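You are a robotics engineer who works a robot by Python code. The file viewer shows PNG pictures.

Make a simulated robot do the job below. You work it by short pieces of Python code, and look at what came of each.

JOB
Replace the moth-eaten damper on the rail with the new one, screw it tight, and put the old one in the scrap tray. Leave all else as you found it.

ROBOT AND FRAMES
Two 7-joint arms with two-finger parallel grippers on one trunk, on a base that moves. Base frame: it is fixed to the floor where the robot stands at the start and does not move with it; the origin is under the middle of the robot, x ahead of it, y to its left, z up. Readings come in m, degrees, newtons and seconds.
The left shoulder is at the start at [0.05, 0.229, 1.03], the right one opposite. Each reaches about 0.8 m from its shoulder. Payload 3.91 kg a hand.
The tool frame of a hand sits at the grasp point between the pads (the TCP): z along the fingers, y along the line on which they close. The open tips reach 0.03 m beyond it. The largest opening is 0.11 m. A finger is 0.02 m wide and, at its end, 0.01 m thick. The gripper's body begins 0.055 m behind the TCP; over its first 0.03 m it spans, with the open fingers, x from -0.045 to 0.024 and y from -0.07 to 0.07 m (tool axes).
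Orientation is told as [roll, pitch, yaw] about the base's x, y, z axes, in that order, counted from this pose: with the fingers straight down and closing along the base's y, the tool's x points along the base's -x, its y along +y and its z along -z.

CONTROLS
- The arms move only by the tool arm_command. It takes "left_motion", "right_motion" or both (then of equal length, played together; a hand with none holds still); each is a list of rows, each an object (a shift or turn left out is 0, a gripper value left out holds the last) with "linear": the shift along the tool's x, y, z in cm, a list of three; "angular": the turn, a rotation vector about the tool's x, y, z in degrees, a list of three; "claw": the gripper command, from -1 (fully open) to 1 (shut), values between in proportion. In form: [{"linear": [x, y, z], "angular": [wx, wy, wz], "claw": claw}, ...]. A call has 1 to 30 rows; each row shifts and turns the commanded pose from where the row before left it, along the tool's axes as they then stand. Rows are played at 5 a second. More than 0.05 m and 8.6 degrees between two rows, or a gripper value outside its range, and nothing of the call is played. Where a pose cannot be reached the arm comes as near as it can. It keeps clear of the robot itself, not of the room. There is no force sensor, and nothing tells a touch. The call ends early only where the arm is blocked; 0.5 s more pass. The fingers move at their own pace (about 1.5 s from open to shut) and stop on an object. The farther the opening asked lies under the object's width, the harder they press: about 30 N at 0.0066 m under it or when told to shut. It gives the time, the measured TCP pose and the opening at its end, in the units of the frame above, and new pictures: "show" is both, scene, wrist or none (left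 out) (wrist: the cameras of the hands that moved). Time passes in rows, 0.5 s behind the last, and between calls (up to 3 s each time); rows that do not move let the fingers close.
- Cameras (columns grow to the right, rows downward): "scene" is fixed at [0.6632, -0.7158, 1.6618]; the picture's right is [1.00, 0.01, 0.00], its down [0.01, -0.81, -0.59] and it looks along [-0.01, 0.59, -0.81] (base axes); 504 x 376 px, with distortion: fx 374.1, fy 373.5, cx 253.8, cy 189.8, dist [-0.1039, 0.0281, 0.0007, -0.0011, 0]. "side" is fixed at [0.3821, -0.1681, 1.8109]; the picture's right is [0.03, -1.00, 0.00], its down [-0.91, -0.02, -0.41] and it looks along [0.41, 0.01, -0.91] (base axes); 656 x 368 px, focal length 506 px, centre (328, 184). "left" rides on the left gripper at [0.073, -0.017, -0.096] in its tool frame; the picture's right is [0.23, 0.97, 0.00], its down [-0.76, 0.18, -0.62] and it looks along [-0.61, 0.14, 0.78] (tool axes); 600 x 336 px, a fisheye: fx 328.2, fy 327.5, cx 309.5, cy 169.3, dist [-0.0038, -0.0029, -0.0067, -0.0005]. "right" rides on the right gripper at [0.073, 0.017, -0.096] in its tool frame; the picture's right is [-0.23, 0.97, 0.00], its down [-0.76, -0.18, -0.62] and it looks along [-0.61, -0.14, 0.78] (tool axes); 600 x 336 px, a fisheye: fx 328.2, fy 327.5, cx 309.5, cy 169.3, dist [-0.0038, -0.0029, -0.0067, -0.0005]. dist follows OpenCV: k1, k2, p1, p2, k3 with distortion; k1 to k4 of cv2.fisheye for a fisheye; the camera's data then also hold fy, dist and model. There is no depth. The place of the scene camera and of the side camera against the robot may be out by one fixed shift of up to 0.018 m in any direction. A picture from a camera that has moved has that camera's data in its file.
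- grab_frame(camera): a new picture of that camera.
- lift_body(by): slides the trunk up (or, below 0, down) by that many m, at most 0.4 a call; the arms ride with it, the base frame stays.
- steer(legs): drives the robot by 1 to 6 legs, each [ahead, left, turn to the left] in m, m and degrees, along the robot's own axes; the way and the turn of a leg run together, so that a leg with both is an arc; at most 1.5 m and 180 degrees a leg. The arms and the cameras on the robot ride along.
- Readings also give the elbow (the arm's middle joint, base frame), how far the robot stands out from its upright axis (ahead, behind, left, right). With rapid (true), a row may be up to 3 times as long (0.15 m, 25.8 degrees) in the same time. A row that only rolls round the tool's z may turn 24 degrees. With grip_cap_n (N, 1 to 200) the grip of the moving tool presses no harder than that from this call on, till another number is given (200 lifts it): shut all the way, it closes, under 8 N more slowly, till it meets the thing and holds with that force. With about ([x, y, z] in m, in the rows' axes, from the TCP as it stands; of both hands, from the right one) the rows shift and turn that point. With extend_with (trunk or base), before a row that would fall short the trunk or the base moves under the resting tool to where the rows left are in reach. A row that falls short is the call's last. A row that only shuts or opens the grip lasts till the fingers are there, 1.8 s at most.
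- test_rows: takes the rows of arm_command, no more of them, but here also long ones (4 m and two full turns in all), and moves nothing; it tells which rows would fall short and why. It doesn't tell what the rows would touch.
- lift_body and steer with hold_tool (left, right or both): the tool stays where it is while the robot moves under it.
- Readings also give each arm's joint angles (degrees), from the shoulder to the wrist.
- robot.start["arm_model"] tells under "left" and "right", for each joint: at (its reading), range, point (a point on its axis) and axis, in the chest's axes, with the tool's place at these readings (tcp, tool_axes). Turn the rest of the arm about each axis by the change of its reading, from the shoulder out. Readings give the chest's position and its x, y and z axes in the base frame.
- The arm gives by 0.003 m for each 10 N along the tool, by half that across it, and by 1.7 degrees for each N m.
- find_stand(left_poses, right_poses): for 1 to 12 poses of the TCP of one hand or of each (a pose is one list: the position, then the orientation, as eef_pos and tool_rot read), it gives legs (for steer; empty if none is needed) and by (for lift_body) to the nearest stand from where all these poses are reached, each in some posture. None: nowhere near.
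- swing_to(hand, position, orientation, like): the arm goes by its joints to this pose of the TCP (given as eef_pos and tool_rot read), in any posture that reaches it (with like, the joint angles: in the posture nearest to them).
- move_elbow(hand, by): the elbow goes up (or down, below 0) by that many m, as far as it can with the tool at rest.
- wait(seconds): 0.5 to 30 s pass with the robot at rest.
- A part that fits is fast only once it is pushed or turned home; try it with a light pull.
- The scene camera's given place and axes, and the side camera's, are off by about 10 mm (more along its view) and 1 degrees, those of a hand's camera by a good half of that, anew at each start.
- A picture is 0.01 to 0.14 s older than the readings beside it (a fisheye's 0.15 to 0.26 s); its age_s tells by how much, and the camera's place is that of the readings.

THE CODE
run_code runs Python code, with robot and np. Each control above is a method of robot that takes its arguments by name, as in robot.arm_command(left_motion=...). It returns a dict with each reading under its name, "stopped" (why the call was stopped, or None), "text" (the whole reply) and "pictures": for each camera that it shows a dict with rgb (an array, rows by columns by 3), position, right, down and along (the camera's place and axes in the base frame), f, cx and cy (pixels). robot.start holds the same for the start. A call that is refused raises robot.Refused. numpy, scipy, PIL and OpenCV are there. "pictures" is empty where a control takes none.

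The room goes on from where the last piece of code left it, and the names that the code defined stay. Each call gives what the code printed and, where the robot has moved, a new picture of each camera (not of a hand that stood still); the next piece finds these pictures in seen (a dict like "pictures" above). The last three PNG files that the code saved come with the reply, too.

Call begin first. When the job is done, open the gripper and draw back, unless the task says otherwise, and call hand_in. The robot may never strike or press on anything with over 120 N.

Request:
begin()

```text
The code runs in /workdir/runs/start0.
clock: 0.0
left_eef_pos: [0.4629, 0.0531, 1.1073]
left_tool_rot: [0.1, 0.0, 0.0]
left_opening: 0.11
left_joint angles: [115.3, 13.9, -77.1, 70.2, -71.5, 115.2, -116.7]
left_elbow: [0.3241, 0.2877, 1.1633]
right_eef_pos: [0.308, -0.2797, 1.1266]
right_tool_rot: [0.0, 0.0, -0.1]
right_opening: 0.11
right_joint angles: [-3.7, 129.9, 39.8, 108.6, -40.1, 102.3, -139.6]
right_elbow: [0.0797, -0.458, 1.2345]
trunk travel left (down, up): [-0.25, 0.253]
robot x, y, heading: [-0.0005, 0.0024, 0.0]
stands out: [0.508, 0.295, 0.354, 0.533]
chest position: [-0.0005, -0.0003, 1.0305]
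chest axes: [[1.0, 0.0, 0.0], [0.0, 1.0, 0.0], [0.0, 0.0, 1.0]]
at 0 s; pictures: scene, right, left, side
```

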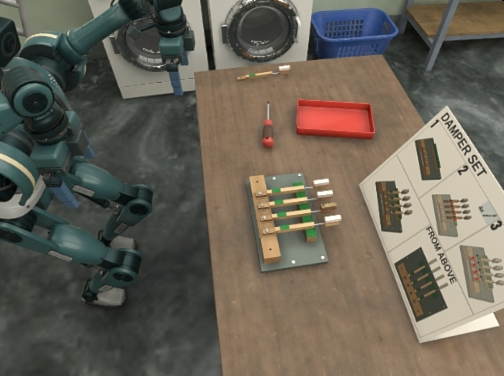

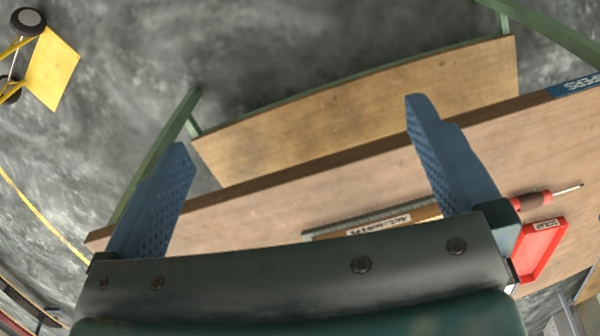

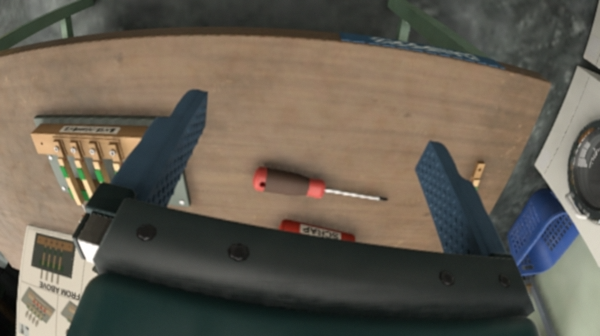

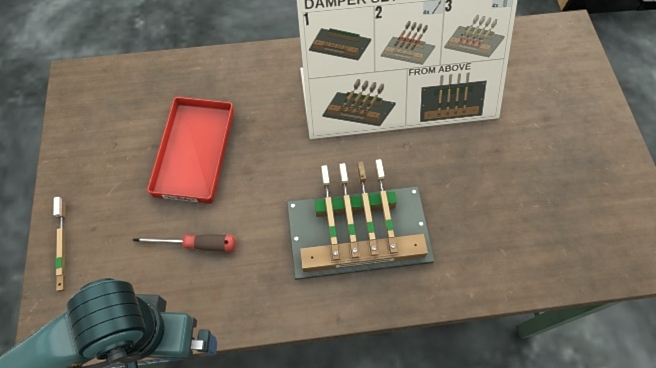

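```python
import cv2, numpy as np
from PIL import Image
s=robot.start
print(s.keys())
for k,p in s['pictures'].items():
    print(k,{a:b for a,b in p.items() if a!='rgb'})
print(s['arm_model'])
def crop(p,x0,y0,x1,y1,k,name):
    im=p['rgb'] if isinstance(p,dict) else p
    c=cv2.resize(im[y0:y1,x0:x1],None,fx=k,fy=k,interpolation=cv2.INTER_CUBIC)
    Image.fromarray(c).save(name)
P=s['pictures']
crop(P['side'],270,140,450,290,6,'a.png')
crop(P['side'],290,0,530,145,5,'b.png')
crop(P['scene'],230,160,360,280,8,'c.png')
```

```text
dict_keys(['stopped', 'text', 'clock', 'left_eef_pos', 'left_tool_rot', 'left_opening', 'left_joint angles', 'left_elbow', 'right_eef_pos', 'right_tool_rot', 'right_opening', 'right_joint angles', 'right_elbow', 'trunk travel left (down, up)', 'robot x, y, heading', 'stands out', 'chest position', 'chest axes', 'pictures', 'arm_model'])
scene {'position': array([ 0.6632, -0.7158,  1.6618]), 'right': array([0.9999, 0.0121, 0.    ]), 'down': array([ 0.0098, -0.8093, -0.5873]), 'along': array([-0.0071,  0.5873, -0.8094]), 'f': 374.1, 'cx': 253.8, 'cy': 189.8, 'fy': 373.5, 'dist': array([-0.1039,  0.0281,  0.0007, -0.0011,  0.    ]), 'model': 'radial', 'age_s': 0.12}
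right {'position': array([ 0.2354, -0.263 ,  1.2221]), 'right': array([2.280e-01, 9.736e-01, 7.000e-04]), 'down': array([ 0.7609, -0.1787,  0.6237]), 'along': array([ 0.6074, -0.1417, -0.7817]), 'f': 328.2, 'cx': 309.5, 'cy': 169.3, 'fy': 327.5, 'dist': array([-0.0038, -0.0029, -0.0067, -0.0005]), 'model': 'fisheye', 'age_s': 0.229}
left {'position': array([0.389 , 0.0371, 1.2027]), 'right': array([-0.2278,  0.9737, -0.    ]), 'down': array([0.7621, 0.1783, 0.6225]), 'along': array([ 0.6061,  0.1418, -0.7826]), 'f': 328.2, 'cx': 309.5, 'cy': 169.3, 'fy': 327.5, 'dist': array([-0.0038, -0.0029, -0.0067, -0.0005]), 'model': 'fisheye', 'age_s': 0.166}
side {'position': array([ 0.3821, -0.1681,  1.8109]), 'right': array([ 0.0262, -0.9997,  0.    ]), 'down': array([-0.9101, -0.0239, -0.4137]), 'along': array([ 0.4135,  0.0108, -0.9104]), 'f': 505.5, 'cx': 328.0, 'cy': 184.0, 'age_s': 0.119}
{'left': {'at': [115.27, 13.95, -77.05, 70.22, -71.49, 115.16, -116.72], 'range': [[-66.0, 170.0], [-23.0, 147.0], [-147.0, 147.0], [2.0, 144.0], [-164.0, 164.0], [-115.0, 115.0], [-172.0, 172.0]], 'point': [[0.05, 0.1646, 0.0], [0.05, 0.229, 0.0], [0.1316, 0.2514, 0.0385], [0.3244, 0.2848, 0.1345], [0.3792, 0.2181, 0.1811], [0.4622, 0.0532, 0.2678], [0.4622, 0.0532, 0.2128]], 'axis': [[0.0, -1.0, 0.0], [-0.4269, 0.0, 0.9043], [-0.8776, -0.241, -0.4143], [0.4649, -0.2174, -0.8583], [-0.4069, 0.8085, -0.4252], [0.8932, 0.4496, 0.0], [0.0, 0.0, 1.0]], 'slides': [False, False, False, False, False, False, False], 'tcp': [0.4622, 0.0532, 0.0778], 'tool_axes': [[-1.0, 0.0, 0.0], [0.0, 1.0, 0.0], [0.0, 0.0, -1.0]]}, 'right': {'at': [-3.69, 129.93, 39.77, 108.57, -40.1, 102.29, -139.6], 'range': [[-66.0, 170.0], [-23.0, 147.0], [-147.0, 147.0], [2.0, 144.0], [-164.0, 164.0], [-115.0, 115.0], [-172.0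, 172.0]], 'point': [[0.05, -0.1646, 0.0], [0.05, -0.229, 0.0], [0.0538, -0.3003, 0.0596], [0.0788, -0.4585, 0.2074], [0.1561, -0.4096, 0.2428], [0.3078, -0.2804, 0.2863], [0.3078, -0.2804, 0.2313]], 'axis': [[0.0, -1.0, 0.0], [-0.9979, 0.0, 0.0644], [0.0413, -0.7668, 0.6405], [-0.6005, 0.4933, 0.6293], [0.7438, 0.6334, 0.2132], [-0.6483, 0.7613, 0.0001], [0.0002, 0.0003, -1.0]], 'slides': [False, False, False, False, False, False, False], 'tcp': [0.3078, -0.2803, 0.0963], 'tool_axes': [[-1.0, -0.0003, -0.0002], [-0.0003, 1.0, 0.0003], [0.0002, 0.0003, -1.0]]}}
at 0 s; pictures: a.png, b.png, c.png
```

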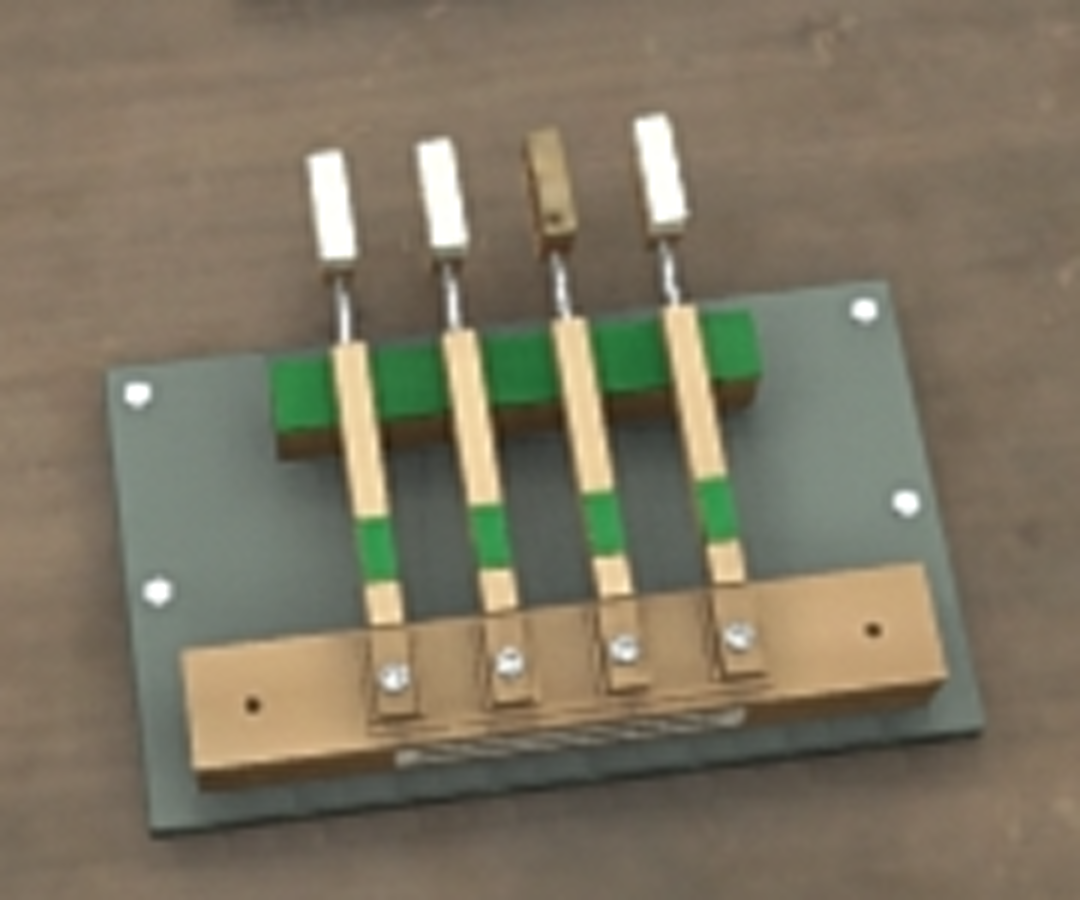

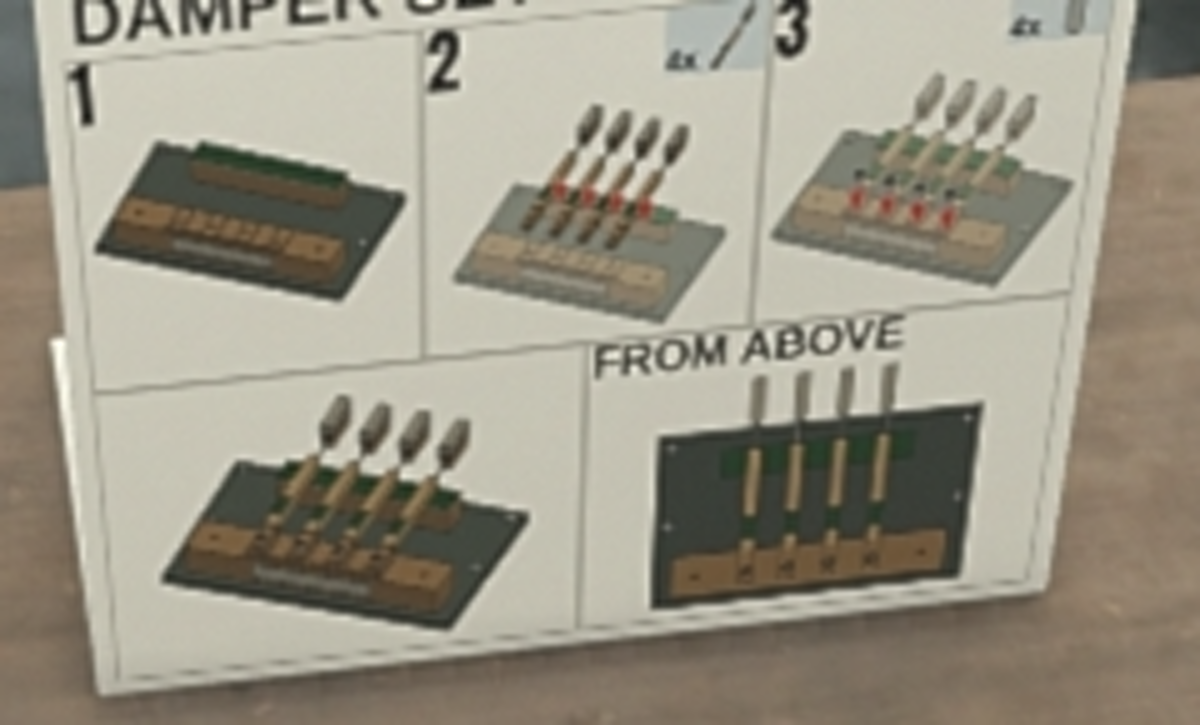

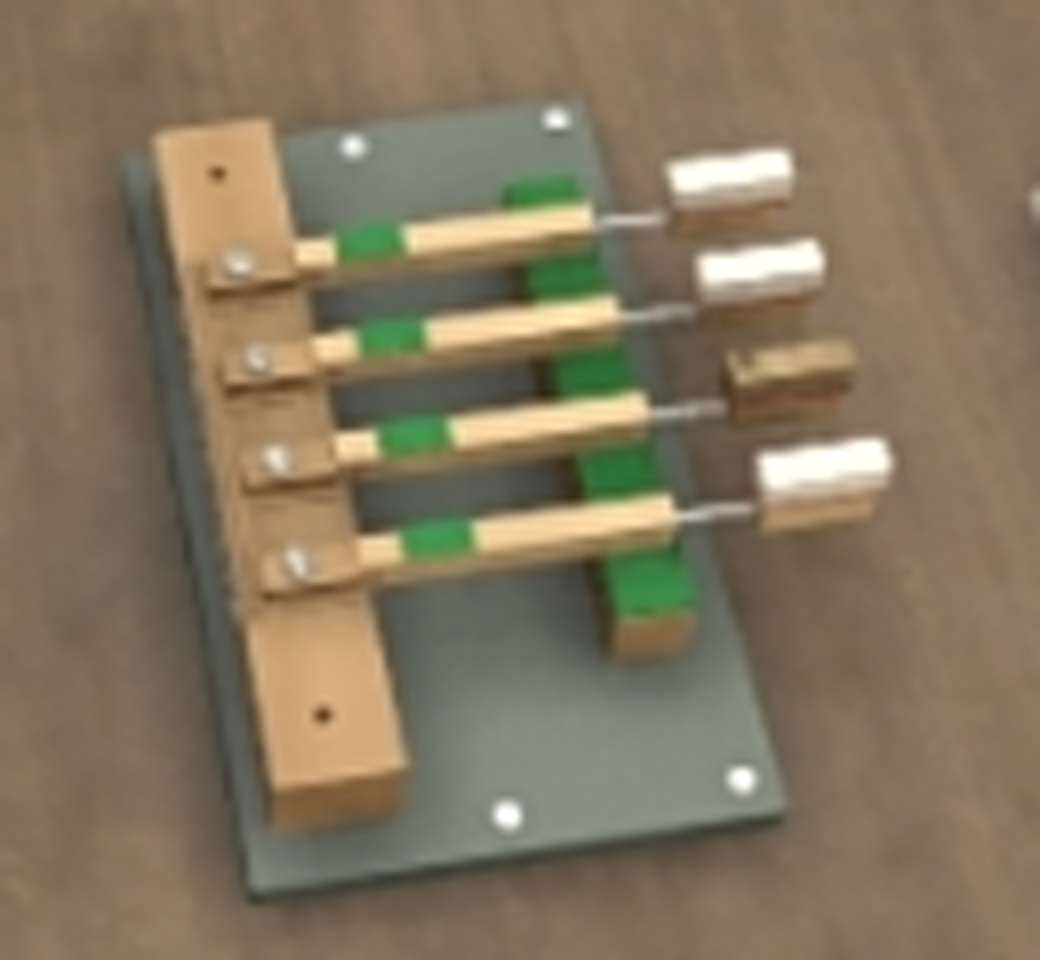

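```python
from scipy.spatial.transform import Rotation as Rot
from scipy.optimize import least_squares
np.set_printoptions(precision=4,suppress=True,linewidth=150)
def Kof(p): return np.array([[p['f'],0,p['cx']],[0,p.get('fy',p['f']),p['cy']],[0,0,1.]])
def Rof(p):
    M=np.array([p['right'],p['down'],p['along']]).T
    u,_,vt=np.linalg.svd(M); return u@vt
def ray_cam(p,uv):
    uv=np.array(uv,float).reshape(1,1,2); K=Kof(p)
    m=p.get('model')
    if m=='fisheye':
        x=(uv[0,0,0]-p['cx'])/p['f']; y=(uv[0,0,1]-p['cy'])/p['fy']
        td=np.hypot(x,y); k=p['dist']; t=td
        for i in range(20):
            t=td/(1+k[0]*t**2+k[1]*t**4+k[2]*t**6+k[3]*t**8)
        d=np.array([np.sin(t)*x/max(td,1e-12),np.sin(t)*y/max(td,1e-12),np.cos(t)])
    else:
        n=cv2.undistortPoints(uv,K,np.array(p.get('dist',np.zeros(5)),float))[0,0]
        d=np.array([n[0],n[1],1.])
    return d/np.linalg.norm(d)
def ray(p,uv): return np.array(p['position']),Rof(p)@ray_cam(p,uv)
def proj_cam(p,c):
    c=np.atleast_2d(c)
    if p.get('model')=='fisheye':
        r=np.hypot(c[:,0],c[:,1]); t=np.arctan2(r,c[:,2]); k=p['dist']
        td=t*(1+k[0]*t**2+k[1]*t**4+k[2]*t**6+k[3]*t**8)
        s=td/np.maximum(r,1e-12)
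        return np.c_[p['f']*c[:,0]*s+p['cx'],p['fy']*c[:,1]*s+p['cy']]
    return cv2.projectPoints(c.astype(float),np.zeros(3),np.zeros(3),Kof(p),np.array(p.get('dist',np.zeros(5)),float))[0][:,0]
def proj(p,X):
    X=np.array(X,float); o=proj_cam(p,(np.atleast_2d(X)-p['position'])@Rof(p))
    return o[0] if X.ndim==1 else o
def onz(p,uv,z):
    o,d=ray(p,uv); return o+d*(z-o[2])/d[2]
def tri(obs):
    A=np.zeros((3,3));b=np.zeros(3);L=[]
    for p,uv in obs:
        o,d=ray(p,uv);M=np.eye(3)-np.outer(d,d);A+=M;b+=M@o;L.append((o,M))
    X=np.linalg.solve(A,b)
    return X,[round(float(np.linalg.norm(M@(X-o)))*1000,1) for o,M in L]
def sd(u,v): return (270+(u+.5)/6-.5,140+(v+.5)/6-.5)
def sc(u,v): return (230+(u+.5)/8-.5,160+(v+.5)/8-.5)
pts={'s1':((393,677),(238,262)),'s2':((509,662),(257,359)),'s3':((623,649),(276,459)),'s4':((738,636),(296,563)),
'hL':((253,705),(217,173)),'hR':((873,630),(323,714)),'b1':((137,393),(556,118)),'b2':((157,591),(353,146)),'b3':((864,309),(742,779)),'b4':((905,502),(507,815))}
for k,(a,b) in pts.items():
    print(k,tri([(P['side'],sd(*a)),(P['scene'],sc(*b))]))
crop(P['side'],30,180,260,300,5,'a.png')
crop(P['left'],230,140,520,260,4,'b.png')
crop(P['scene'],220,55,390,160,6,'c.png')
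```

```text
s1 (array([ 0.6642, -0.1717,  0.896 ]), [7.0, 7.0])
s2 (array([ 0.6701, -0.2079,  0.8955]), [7.0, 7.0])
s3 (array([ 0.6757, -0.2437,  0.8949]), [7.2, 7.2])
s4 (array([ 0.6811, -0.2797,  0.8951]), [7.5, 7.5])
hL (array([ 0.6573, -0.1278,  0.8844]), [7.0, 7.0])
hR (array([ 0.6882, -0.3239,  0.8845]), [8.2, 8.2])
b1 (array([ 0.773 , -0.0833,  0.8585]), [7.1, 7.1])
b2 (array([ 0.7037, -0.0935,  0.8552]), [6.9, 6.9])
b3 (array([ 0.8124, -0.3309,  0.8577]), [8.5, 8.5])
b4 (array([ 0.7428, -0.3417,  0.8554]), [8.4, 8.4])
at 0 s; pictures: a.png, b.png, c.png
```

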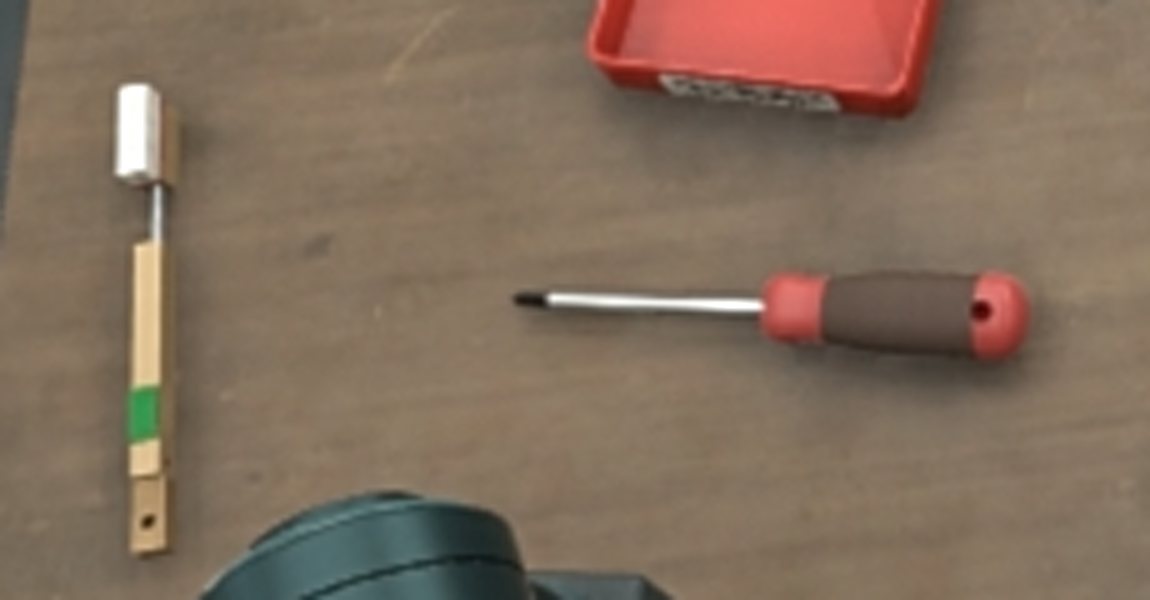

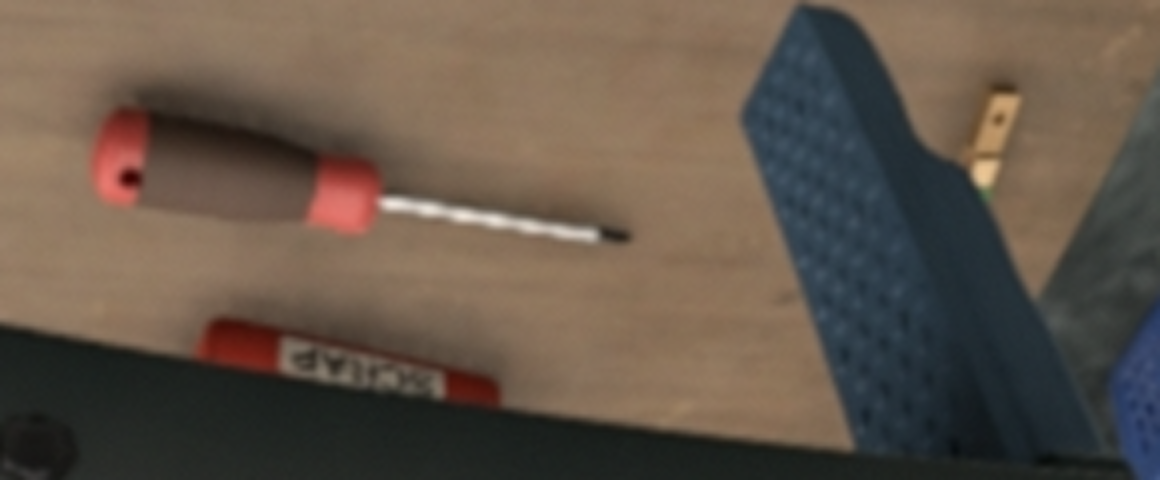

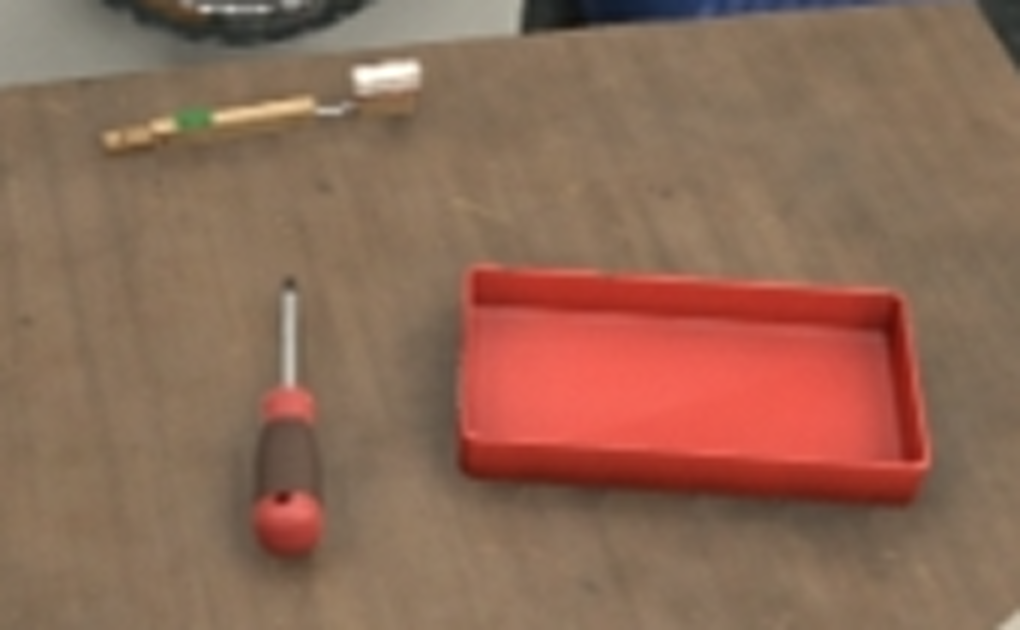

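```python
for uv in [(216,353),(440,325),(655,297),(50,60),(586,11),(309,138),(500,118)]: print('side',uv,onz(P['side'],uv,0.85))
for uv in [(195,72),(222,375),(382,55)]: print('scene',uv,onz(P['scene'],uv,0.85))
def sd(u,v): return (30+(u+.5)/5-.5,180+(v+.5)/5-.5)
def sc(u,v): return (220+(u+.5)/6-.5,55+(v+.5)/6-.5)
def lf(u,v): return (230+(u+.5)/4-.5,140+(v+.5)/4-.5)
print('tip',tri([(P['side'],sd(514,299)),(P['scene'],sc(290,280)),(P['left'],lf(632,237))]))
print('hole',tri([(P['side'],sd(982,310)),(P['scene'],sc(283,497)),(P['left'],lf(130,178))]))
print('dhole',tri([(P['side'],sd(148,522)),(P['scene'],sc(123,137)),(P['left'],lf(999,119))]))
print('dhead',tri([(P['side'],sd(135,87)),(P['scene'],sc(419,66))]))
for a,b in [((148,190),(467,268)),((213,198),(466,436)),((233,103),(927,466)),((175,98),(902,291))]:
    print('tray',tri([(P['side'],a),(P['scene'],sc(*b))]))
for z in (0.3,0.4,0.5): print('knee',z,onz(P['scene'],(140,265),z),onz(P['scene'],(152,198),z))
print('foot',onz(P['scene'],(126,298),0),onz(P['scene'],(136,243),0))
R0=np.diag([-1.,1,-1])
def RPY(r): return Rot.from_euler('xyz',r,degrees=True).as_matrix()@R0
def toRPY(R): return Rot.from_matrix(R@R0.T).as_euler('xyz',degrees=True)
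print(robot.find_stand(left_poses=[[0.73,-0.235,0.9,0,0,9],[0.69,0.07,0.87,0,0,0]],right_poses=[[0.676,-0.244,1.07,0,0,0]]))
```

```text
side (216, 353) [0.4769 0.0374 0.85  ]
side (440, 325) [ 0.5371 -0.3717  0.85  ]
side (655, 297) [ 0.5996 -0.7824  0.85  ]
side (50, 60) [1.1214 0.5047 0.85  ]
side (586, 11) [ 1.3049 -0.782   0.85  ]
side (309, 138) [ 0.9275 -0.1124  0.85  ]
side (500, 118) [ 0.9894 -0.5341  0.85  ]
scene (195, 72) [0.4421 0.3863 0.85  ]
scene (222, 375) [ 0.598  -0.5876  0.85  ]
scene (382, 55) [1.132  0.5081 0.85  ]
tip (array([0.6937, 0.2319, 0.8465]), [5.0, 4.9, 0.8])
hole (array([0.686 , 0.0408, 0.8721]), [5.8, 6.9, 1.2])
dhole (array([0.5998, 0.3507, 0.8526]), [5.6, 3.3, 2.9])
dhead (array([0.7703, 0.3921, 0.872 ]), [4.7, 4.7])
tray (array([0.7871, 0.2073, 0.8777]), [3.8, 3.8])
tray (array([0.7749, 0.0742, 0.8821]), [7.4, 7.4])
tray (array([1.0001, 0.0571, 0.8832]), [7.4, 7.4])
tray (array([1.0109, 0.1862, 0.8823]), [7.9, 7.9])
knee 0.3 [ 0.2044 -0.1023  0.3   ] [0.1981 0.2217 0.3   ]
knee 0.4 [ 0.2381 -0.1473  0.4   ] [0.2323 0.1528 0.4   ]
knee 0.5 [ 0.2718 -0.1924  0.5   ] [0.2664 0.084  0.5   ]
foot [ 0.0675 -0.1339  0.    ] [0.0608 0.1521 0.    ]
{'stopped': None, 'text': 'legs: [[0.3, -0.15, 0.0]]\nby: 0.0', 'legs': [[0.3, -0.15, 0.0]], 'by': 0.0, 'pictures': {}}
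at 0 s; pictures: scene, side
```

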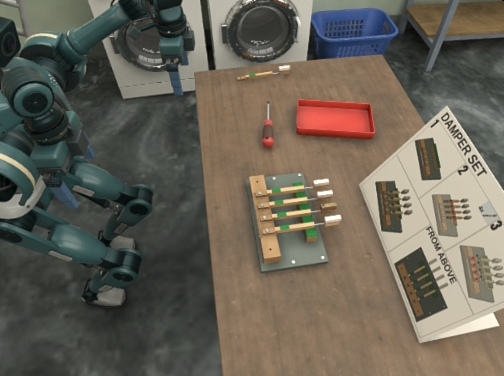

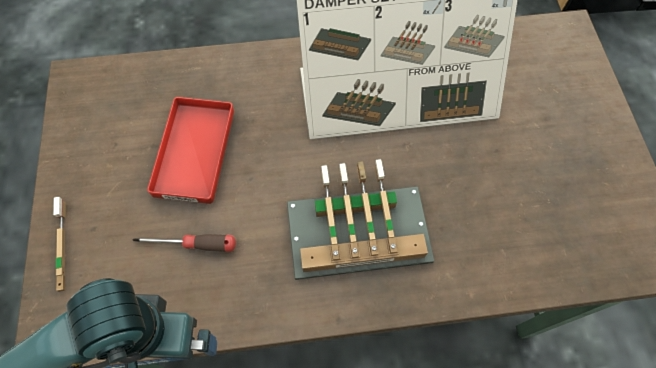

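```python
for z in (0.15,0.25,0.35,0.5):
    print(z,onz(P['right'],(192,140),z),onz(P['right'],(350,78),z),onz(P['right'],(515,35),z))
print(onz(P['right'],(193,88),0),onz(P['left'],(390,5),0))
r=robot.lift_body(by=0.17); print(r['text'])
```

```text
0.15 [ 0.8099 -0.8887  0.15  ] [ 0.701  -0.2253  0.15  ] [0.6212 0.4299 0.15  ]
0.25 [ 0.7563 -0.8303  0.25  ] [ 0.6576 -0.2288  0.25  ] [0.5852 0.3653 0.25  ]
0.35 [ 0.7028 -0.772   0.35  ] [ 0.6141 -0.2323  0.35  ] [0.5492 0.3006 0.35  ]
0.5 [ 0.6224 -0.6844  0.5   ] [ 0.549  -0.2376  0.5   ] [0.4952 0.2037 0.5   ]
[ 0.6469 -0.8611  0.    ] [0.5109 0.3655 0.    ]
clock: 2.7
left_eef_pos: [0.4616, 0.0532, 1.276]
left_tool_rot: [0.1, 0.0, 0.0]
left_opening: 0.11
left_joint angles: [115.3, 13.9, -77.0, 70.1, -71.5, 115.2, -116.7]
left_elbow: [0.3241, 0.2814, 1.3322]
right_eef_pos: [0.3083, -0.2804, 1.2966]
right_tool_rot: [0.0, 0.0, -0.1]
right_opening: 0.11
right_joint angles: [-3.6, 130.1, 39.7, 108.4, -39.9, 102.4, -139.8]
right_elbow: [0.079, -0.4587, 1.4059]
trunk travel left (down, up): [-0.42, 0.083]
robot x, y, heading: [-0.0005, 0.0024, 0.0]
stands out: [0.508, 0.295, 0.353, 0.533]
chest position: [-0.0005, -0.0013, 1.1986]
chest axes: [[1.0, 0.0, -0.0001], [0.0, 1.0, 0.0001], [0.0001, -0.0001, 1.0]]
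at 3 s; pictures: scene, right, left, side
```

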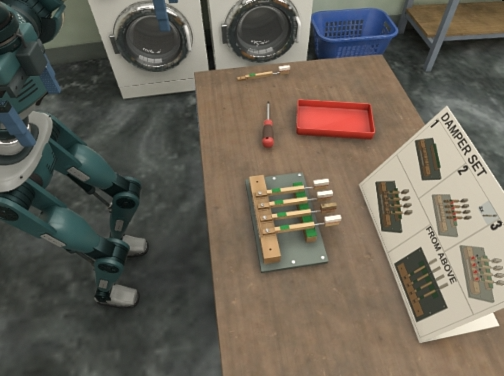

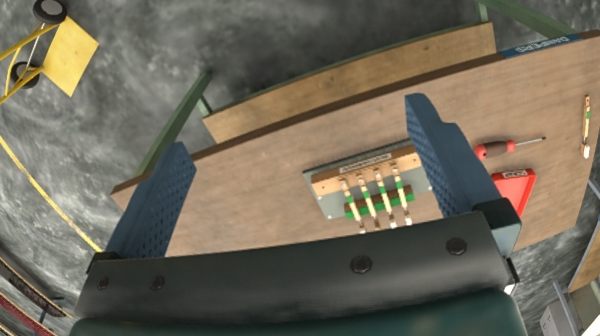

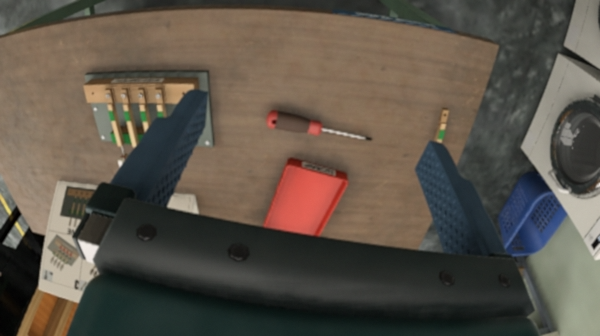

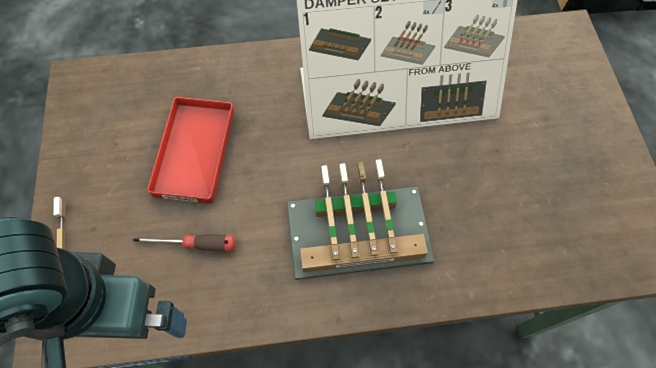

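```python
r=robot.steer(legs=[[0.27,-0.12,0]]); print(r['text'])
```

```text
clock: 5.1
left_eef_pos: [0.7348, -0.0689, 1.2778]
left_tool_rot: [0.1, 0.0, -0.1]
left_opening: 0.11
left_joint angles: [115.4, 13.9, -77.0, 70.0, -71.5, 115.3, -116.8]
left_elbow: [0.5951, 0.1645, 1.3303]
right_eef_pos: [0.5779, -0.4003, 1.2954]
right_tool_rot: [0.0, 0.0, -0.2]
right_opening: 0.11
right_joint angles: [-3.5, 130.1, 39.7, 108.3, -39.9, 102.4, -139.8]
right_elbow: [0.353, -0.5762, 1.4066]
trunk travel left (down, up): [-0.418, 0.085]
robot x, y, heading: [0.2723, -0.1191, -0.2]
stands out: [0.508, 0.295, 0.353, 0.533]
chest position: [0.2715, -0.1199, 1.1973]
chest axes: [[1.0, -0.0017, -0.0003], [0.0017, 1.0, 0.0002], [0.0003, -0.0002, 1.0]]
at 5 s; pictures: scene, right, left, side
```

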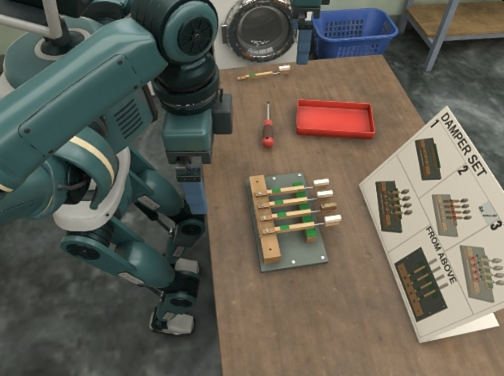

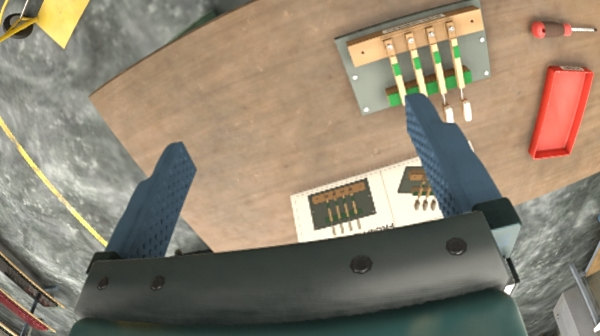

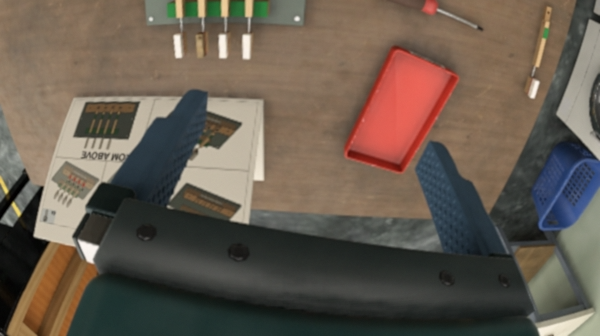

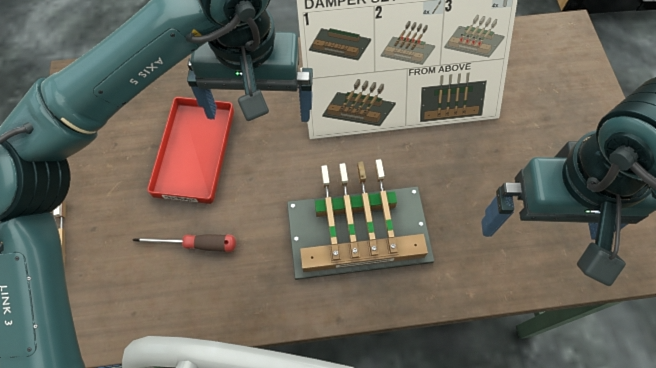

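```python
cmd={h:[np.array(r[h+'_eef_pos'],float),RPY(r[h+'_tool_rot'])] for h in ('left','right')}
LOG=[]; last=r
hist={'left':[],'right':[]}
def mkrows(p0,R0_,p1,R1,step=0.03,astep=7.0,n=None):
    rv=Rot.from_matrix(R0_.T@R1).as_rotvec()
    if n is None: n=max(1,int(np.ceil(np.linalg.norm(p1-p0)/step-1e-9)),int(np.ceil(np.degrees(np.linalg.norm(rv))/astep-1e-9)))
    rows=[];R=R0_.copy()
    for i in range(n):
        rows.append({'linear':[float(x) for x in R.T@(p1-p0)/n*100],'angular':[float(x) for x in np.degrees(rv)/n]})
        R=R@Rot.from_rotvec(rv/n).as_matrix()
    return rows
def rep(h,r):
    p=np.array(r[h+'_eef_pos']);R=RPY(r[h+'_tool_rot'])
    e=(p-cmd[h][0])*1000; a=np.degrees(Rot.from_matrix(R@cmd[h][1].T).as_rotvec())
    hist[h].append((e,a))
    print(h,'t',r['clock'],'pos',p,'rot',r[h+'_tool_rot'],'open',r[h+'_opening'],'err',e.round(1),a.round(1),'J',r[h+'_joint angles'],'stop',r['stopped'])
def sync(h,r=None):
    r=r or last
    cmd[h]=[np.array(r[h+'_eef_pos'],float),RPY(r[h+'_tool_rot'])]
def play(h,rows,quiet=False,**kw):
    global last
    for i in range(0,len(rows),30):
        ch=rows[i:i+30]
        r=robot.arm_command(**{h+'_motion':ch},**kw); last=r
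        for w in ch:
            cmd[h][0]=cmd[h][0]+cmd[h][1]@np.array(w.get('linear',[0,0,0]))/100
            cmd[h][1]=cmd[h][1]@Rot.from_rotvec(np.radians(w.get('angular',[0,0,0]))).as_matrix()
        if r['stopped']:
            rep(h,r); print(r['text']); raise RuntimeError('stopped')
    if not quiet: rep(h,r)
    return r
def go(h,p=None,R=None,claw=None,step=0.03,astep=7.0,test=False,quiet=False,**kw):
    p=cmd[h][0] if p is None else np.array(p,float)
    if R is None: R=cmd[h][1]
    elif np.ndim(R)==1: R=RPY(R)
    rows=mkrows(cmd[h][0],cmd[h][1],p,R,step,astep)
    if claw is not None: rows[0]['claw']=float(claw)
    if test:
        t=robot.test_rows(**{h+'_motion':rows[:30]}); print(t['text']); return t
    return play(h,rows,quiet,**kw)
def clawv(w): return float(np.clip(1-2*w/0.11,-1,1))
def grip(h,w=None,c=None,**kw):
    return play(h,[{'claw':clawv(w) if c is None else c}],**kw)
def snap(cam,tag=''):
    g=robot.grab_frame(camera=cam); p=g['pictures'][cam]
    p['cmd']={h:[cmd[h][0].copy(),cmd[h][1].copy()] for h in cmd}
    p['meas']={h:[np.array(last[h+'_eef_pos']),RPY(last[h+'_tool_rot'])] for h in cmd}
    p['cam']=cam;p['tag']=tag;LOG.append(p);p['i']=len(LOG)-1
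    return p
go('left',[0.62,0.17,1.15],[0,0,0],test=True)
go('right',[0.69,-0.243,1.0],[0,0,9],test=True)
```

```text
every row is in reach
right hand would fall short: row 12 (row 12: joint 1, 2 at its end (1 is at the shoulder); short by 0.007 m and 0.0 degrees; another posture of the arm reaches the last pose; with extend_with the robot looks for a place from which the rows are in reach)
at 5 s; pictures: scene, side
```

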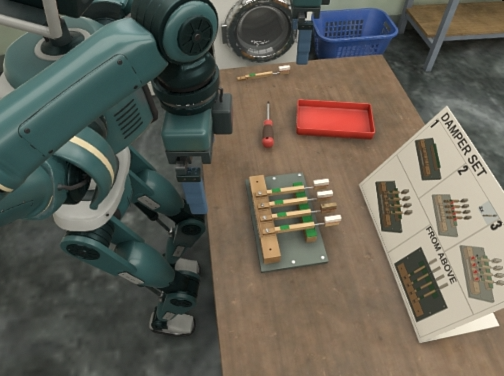

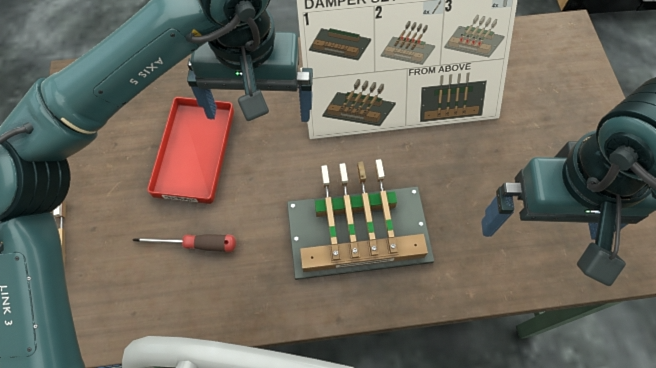

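```python
AM=robot.start['arm_model']
def fk(h,q,full=False):
    m=AM[h];R=np.eye(3);t=np.zeros(3);pts=[]
    for i in range(7):
        a=np.array(m['axis'][i]);a=a/np.linalg.norm(a);p=np.array(m['point'][i])
        pts.append(R@p+t)
        Ri=Rot.from_rotvec(a*np.radians(q[i]-m['at'][i])).as_matrix()
        t=R@(p-Ri@p)+t;R=R@Ri
    ch=np.array(last['chest position']);Rc=np.array(last['chest axes']).T
    pos=Rc@(R@np.array(m['tcp'])+t)+ch;Rt=Rc@R@np.array(m['tool_axes']).T
    if full: return pos,Rt,[Rc@x+ch for x in pts]
    return pos,Rt
def ik(h,p,R,q0,w=1e-4):
    rg=np.array(AM[h]['range']);mid=rg.mean(1);half=(rg[:,1]-rg[:,0])/2
    def f(q):
        a,b=fk(h,q)
        return np.r_[(a-p)*10,Rot.from_matrix(b@R.T).as_rotvec(),w*(q-q0)/10]
    s=least_squares(f,np.clip(q0,rg[:,0]+.1,rg[:,1]-.1),bounds=(rg[:,0],rg[:,1]))
    return s.x,np.linalg.norm(s.fun[:6])
def iks(h,p,R,n=25):
    if np.ndim(R)==1:R=RPY(R)
    rg=np.array(AM[h]['range']);out=[];rs=np.random.RandomState(0)
    for i in range(n):
        q,e=ik(h,np.array(p),R,rg[:,0]+(rg[:,1]-rg[:,0])*(0.15+0.7*rs.rand(7)))
        if e<2e-3: out.append((min(np.min(q-rg[:,0]),np.min(rg[:,1]-q)),q,fk(h,q,True)[2][3]))
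    out.sort(key=lambda x:-x[0])
    for m,q,el in out[:12]: print(round(m),q.round(0),'elbow',el.round(2))
    return out
print(fk('right',r['right_joint angles']),fk('left',r['left_joint angles']))
o=iks('right',[0.676,-0.244,1.06],[0,0,0])
print()
o=iks('left',[0.73,-0.235,0.89],[0,0,9])
```

```text
(array([ 0.5787, -0.4007,  1.2953]), array([[-1.    ,  0.0007,  0.0009],
       [ 0.0007,  1.    ,  0.0017],
       [-0.0009,  0.0017, -1.    ]])) (array([ 0.734 , -0.0672,  1.2764]), array([[-1.    ,  0.0009,  0.0004],
       [ 0.0009,  1.    ,  0.0003],
       [-0.0004,  0.0003, -1.    ]]))
32 [ 119.   35. -114.  112.  -70.   76. -110.] elbow [ 0.56 -0.51  1.32]
25 [ 102.   38.  -94.  112.  -80.   90. -107.] elbow [ 0.57 -0.53  1.25]
21 [ 96.  38. -87. 112.  97. -94.  74.] elbow [ 0.57 -0.53  1.23]
9 [  82.   36.  -70.  112.  -91.  106. -105.] elbow [ 0.58 -0.52  1.17]
7 [  79.   35.  -67.  112.  -92.  108. -105.] elbow [ 0.58 -0.51  1.16]
6 [  78.   35.  -66.  112.   87. -109.   75.] elbow [ 0.58 -0.51  1.15]
0 [-66. 144.  71. 112. 107. -80.  71.] elbow [ 0.56 -0.52  1.3 ]
0 [ -57.  147.   61.  112.  -67.   72. -112.] elbow [ 0.55 -0.5   1.34]
0 [-57. 147.  60. 112. 113. -72.  68.] elbow [ 0.55 -0.5   1.34]
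0 [  72.   32.  -59.  112.   83. -115.   74.] elbow [ 0.58 -0.5   1.13]
0 [  72.   32.  -59.  112.   83. -115.   74.] elbow [ 0.58 -0.5   1.13]
0 [  72.   32.  -59.  112.   83. -115.   74.] elbow [ 0.58 -0.5   1.13]

14 [  73.   -9.  -89.   61. -107.   85. -101.] elbow [0.61 0.04 1.11]
14 [  78.   -9.  -96.   61.  -99.   81. -100.] elbow [0.62 0.04 1.13]
14 [ 69.  -9. -82.  61.  66. -90.  78.] elbow [0.6  0.04 1.09]
13 [  81.  -10. -100.   61.   86.  -78.   81.] elbow [0.62 0.04 1.14]
13 [ 67. -10. -78.  61.  62. -92.  77.] elbow [0.6  0.04 1.08]
13 [  82.  -10. -102.   61.  -92.   77.  -99.] elbow [0.62 0.04 1.15]
13 [  82.  -10. -103.   61.  -91.   76.  -99.] elbow [0.62 0.04 1.15]
11 [  59.  -12.  -67.   61. -131.   98. -107.] elbow [0.58 0.03 1.05]
9 [  92.  -14. -120.   61.  -72.   65. -101.] elbow [0.62 0.02 1.2 ]
9 [  55.  -14.  -59.   61.   40. -102.   69.] elbow [0.57 0.02 1.03]
1 [  45.  -22.  -40.   61.   15. -107.   57.] elbow [ 0.53 -0.02  1.01]
0 [  44.  -23.  -39.   61.   14. -108.   56.] elbow [ 0.53 -0.02  1.01]
at 5 s; pictures: none, as the robot has not moved
```

```python
go('left',[0.62,0.17,1.15],[0,0,0])
q,e=ik('right',np.array([0.62,-0.38,1.18]),RPY([0,0,0]),np.array([119,35,-114,112,-70,76,-110.]));print(q,e)
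r=robot.swing_to(hand='right',position=[0.62,-0.38,1.18],orientation=[0,0,0],like=[float(x) for x in q]);last=r
cmd['right']=[np.array([0.62,-0.38,1.18]),RPY([0,0,0])];rep('right',r);print(r['text'])
```

```text
left t 7.5 pos [0.6195 0.1707 1.15  ] rot [0.0, -0.1, -0.1] open 0.11 err [-0.5  0.7  0. ] [-0.  -0.1 -0.1] J [119.0, 69.7, -93.9, 121.0, -68.9, 104.5, -126.4] stop None
[ 135.3203   61.7097 -107.9453  118.4377  -61.0604   99.9549 -124.1775] 1.464247847848389e-07
right t 12.4 pos [ 0.6196 -0.3807  1.1796] rot [0.1, 0.0, -0.2] open 0.11 err [-0.4 -0.7 -0.4] [ 0.1 -0.  -0.2] J [129.3, 62.6, -101.5, 118.6, -62.8, 101.9, -122.9] stop None
clock: 12.4
left_eef_pos: [0.6197, 0.1707, 1.1495]
left_tool_rot: [0.1, 0.0, -0.1]
left_opening: 0.11
left_joint angles: [120.5, 69.8, -96.2, 121.4, -69.1, 103.5, -126.5]
left_elbow: [0.4328, 0.393, 1.2635]
right_eef_pos: [0.6196, -0.3807, 1.1796]
right_tool_rot: [0.1, 0.0, -0.2]
right_opening: 0.11
right_joint angles: [129.3, 62.6, -101.5, 118.6, -62.8, 101.9, -122.9]
right_elbow: [0.4482, -0.6164, 1.2961]
trunk travel left (down, up): [-0.418, 0.085]
robot x, y, heading: [0.2726, -0.1192, -0.2]
stands out: [0.397, 0.295, 0.577, 0.56]
chest position: [0.2717, -0.1195, 1.2003]
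chest axes: [[1.0, -0.0016, -0.0001], [0.0016, 1.0, -0.0001], [0.0001, 0.0001, 1.0]]
at 12 s; pictures: scene, right, left, side
```

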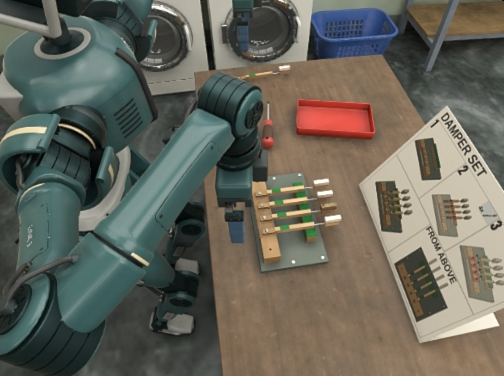

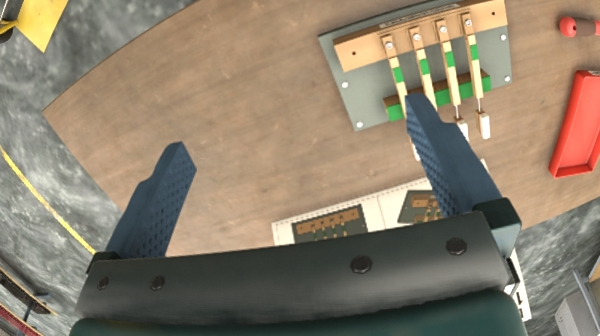

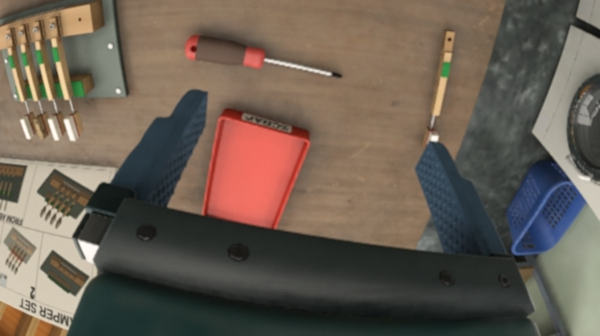

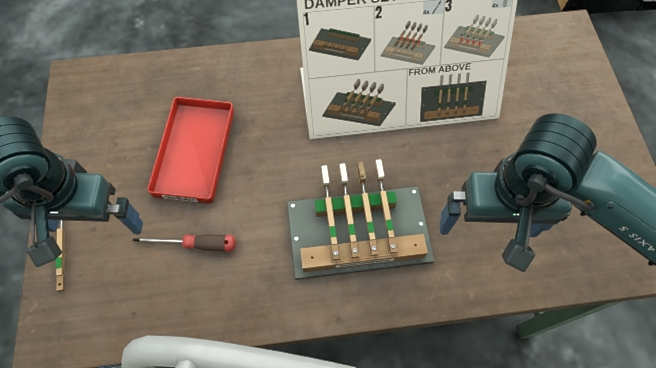

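```python
go('right',[0.676,-0.244,1.06],[0,0,9]); p0=snap('right')
go('right',[0.676,-0.244,0.975],[0,0,9]); p1=snap('right')
crop(p1,150,0,450,200,4,'a.png')
print(p1['position'],cmd['right'][0]+cmd['right'][1]@np.array([0.073,0.017,-0.096]))
```

```text
right t 14.2 pos [ 0.6762 -0.2434  1.0605] rot [0.1, -0.1, 8.9] open 0.11 err [0.2 0.6 0.5] [ 0.1 -0.1 -0.1] J [112.7, 36.6, -106.9, 112.0, -74.2, 80.6, -117.6] stop None
right t 15.4 pos [ 0.6761 -0.2442  0.9759] rot [0.0, 0.0, 9.1] open 0.11 err [ 0.1 -0.2  0.9] [0.  0.  0.1] J [104.1, 35.4, -113.0, 112.7, -84.7, 72.2, -115.0] stop None
[ 0.6022 -0.2389  1.0716] [ 0.6012 -0.2386  1.071 ]
at 15 s; pictures: scene, right, side, a.png
```

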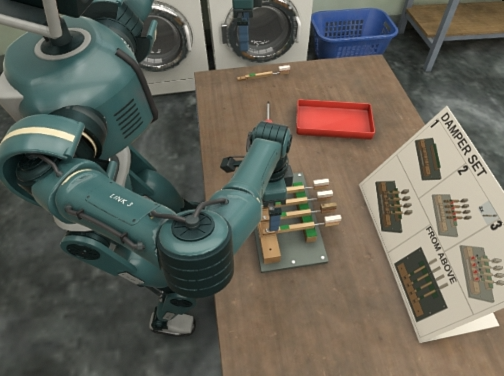

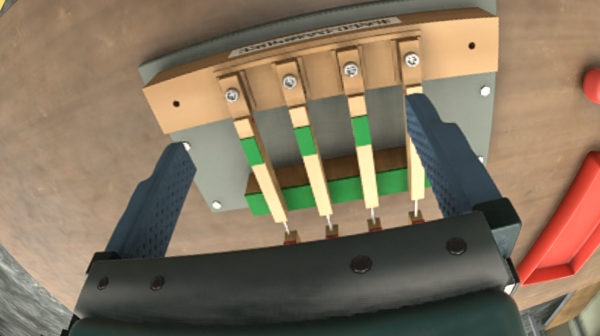

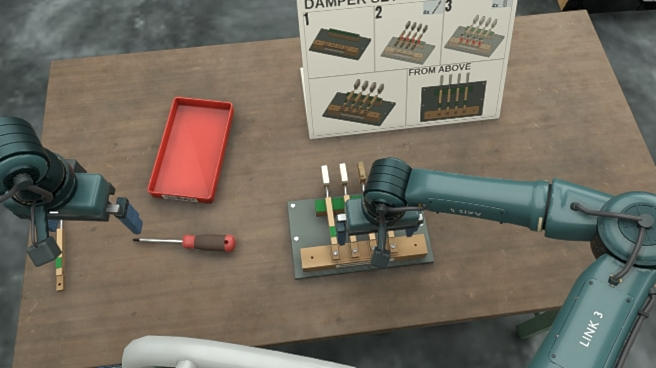

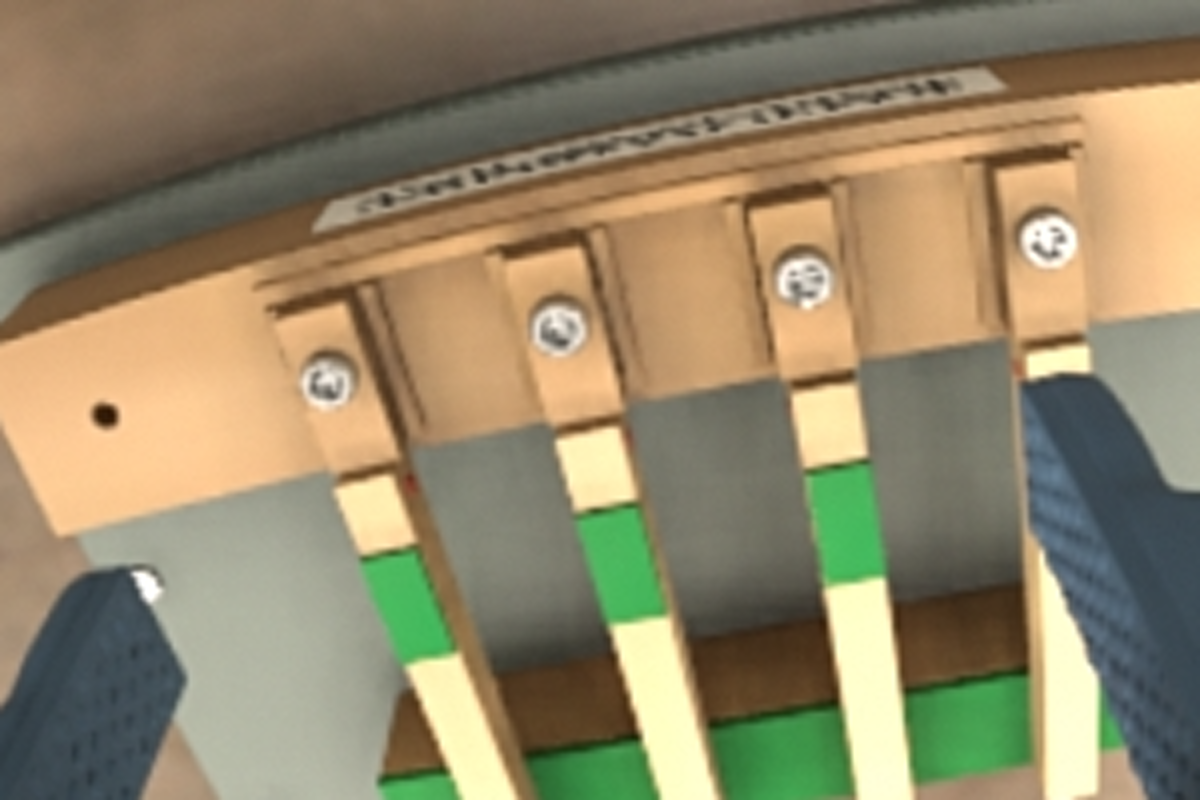

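```python
def yawto(h,yaw_from,yaw_to,p=None,**kw):
    n=max(1,int(np.ceil(abs(yaw_to-yaw_from)/80)))
    p0=cmd[h][0].copy();p=p0 if p is None else np.array(p,float)
    rows=[];pp=p0;RR=cmd[h][1]
    for i in range(1,n+1):
        pn=p0+(p-p0)*i/n;Rn=RPY([0,0,yaw_from+(yaw_to-yaw_from)*i/n])
        rows+=mkrows(pp,RR,pn,Rn,0.03,8);pp,RR=pn,Rn
    return play(h,rows,**kw)
S=np.array([0.676,-0.244])
y0=9;V=[p0,p1]
for y in (50,-36,-81,-126,-171,-216,-261):
    d=0.03*np.array([-np.cos(np.radians(y)),-np.sin(np.radians(y))])
    yawto('right',y0,y,[*(S+d),0.975]);y0=y
    robot.wait(seconds=0.5)
    V.append(snap('right',str(y)))
def sheet(ims,name,cols=2):
    ims=[i['rgb'] if isinstance(i,dict) else i for i in ims]
    while len(ims)%cols: ims.append(np.zeros_like(ims[0]))
    Image.fromarray(np.vstack([np.hstack(ims[i:i+cols]) for i in range(0,len(ims),cols)])).save(name)
sheet(V,'a.png',3)
```

```text
right t 17.0 pos [ 0.6566 -0.2671  0.9758] rot [0.1, -0.2, 50.1] open 0.11 err [-0.1 -0.1  0.8] [ 0.2 -0.1  0.1] J [104.5, 41.2, -113.3, 118.5, -86.7, 72.8, -155.6] stop None
right t 20.3 pos [ 0.6522 -0.2255  0.9757] rot [0.0, 0.0, -36.3] open 0.11 err [0.5 0.9 0.7] [ 0.   0.  -0.3] J [106.1, 32.8, -114.3, 116.6, -84.4, 70.3, -63.8] stop None
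right t 22.4 pos [ 0.6722 -0.2144  0.9761] rot [-0.1, 0.0, -81.4] open 0.11 err [ 0.9 -0.   1.1] [-0.   0.1 -0.4] J [105.5, 29.2, -114.7, 111.0, -82.7, 69.7, -21.2] stop None
right t 24.5 pos [ 0.6933 -0.22    0.9761] rot [-0.1, 0.1, -126.0] open 0.11 err [-0.3 -0.3  1.1] [0.1 0.  0. ] J [106.6, 28.9, -116.5, 106.9, -80.6, 68.5, 18.9] stop None
right t 26.5 pos [ 0.7059 -0.2416  0.9752] rot [-0.3, 0.0, -171.2] open 0.11 err [ 0.3 -2.3  0.2] [ 0.3  0.  -0.2] J [109.1, 30.6, -119.8, 105.6, -78.4, 66.9, 59.4] stop None
right t 28.7 pos [ 0.7006 -0.2619  0.9756] rot [0.1, 0.1, 144.0] open 0.11 err [ 0.3 -0.3  0.6] [-0.1 -0.  -0. ] J [112.2, 33.0, -123.9, 108.1, -77.7, 64.9, 102.8] stop None
right t 30.7 pos [ 0.6803 -0.2753  0.9771] rot [-0.3, 0.0, 98.9] open 0.11 err [-0.4 -1.7  2.1] [ 0.  -0.3 -0.1] J [116.2, 35.0, -128.3, 113.5, -77.8, 61.8, 149.2] stop None
at 31 s; pictures: scene, right, side, a.png
```

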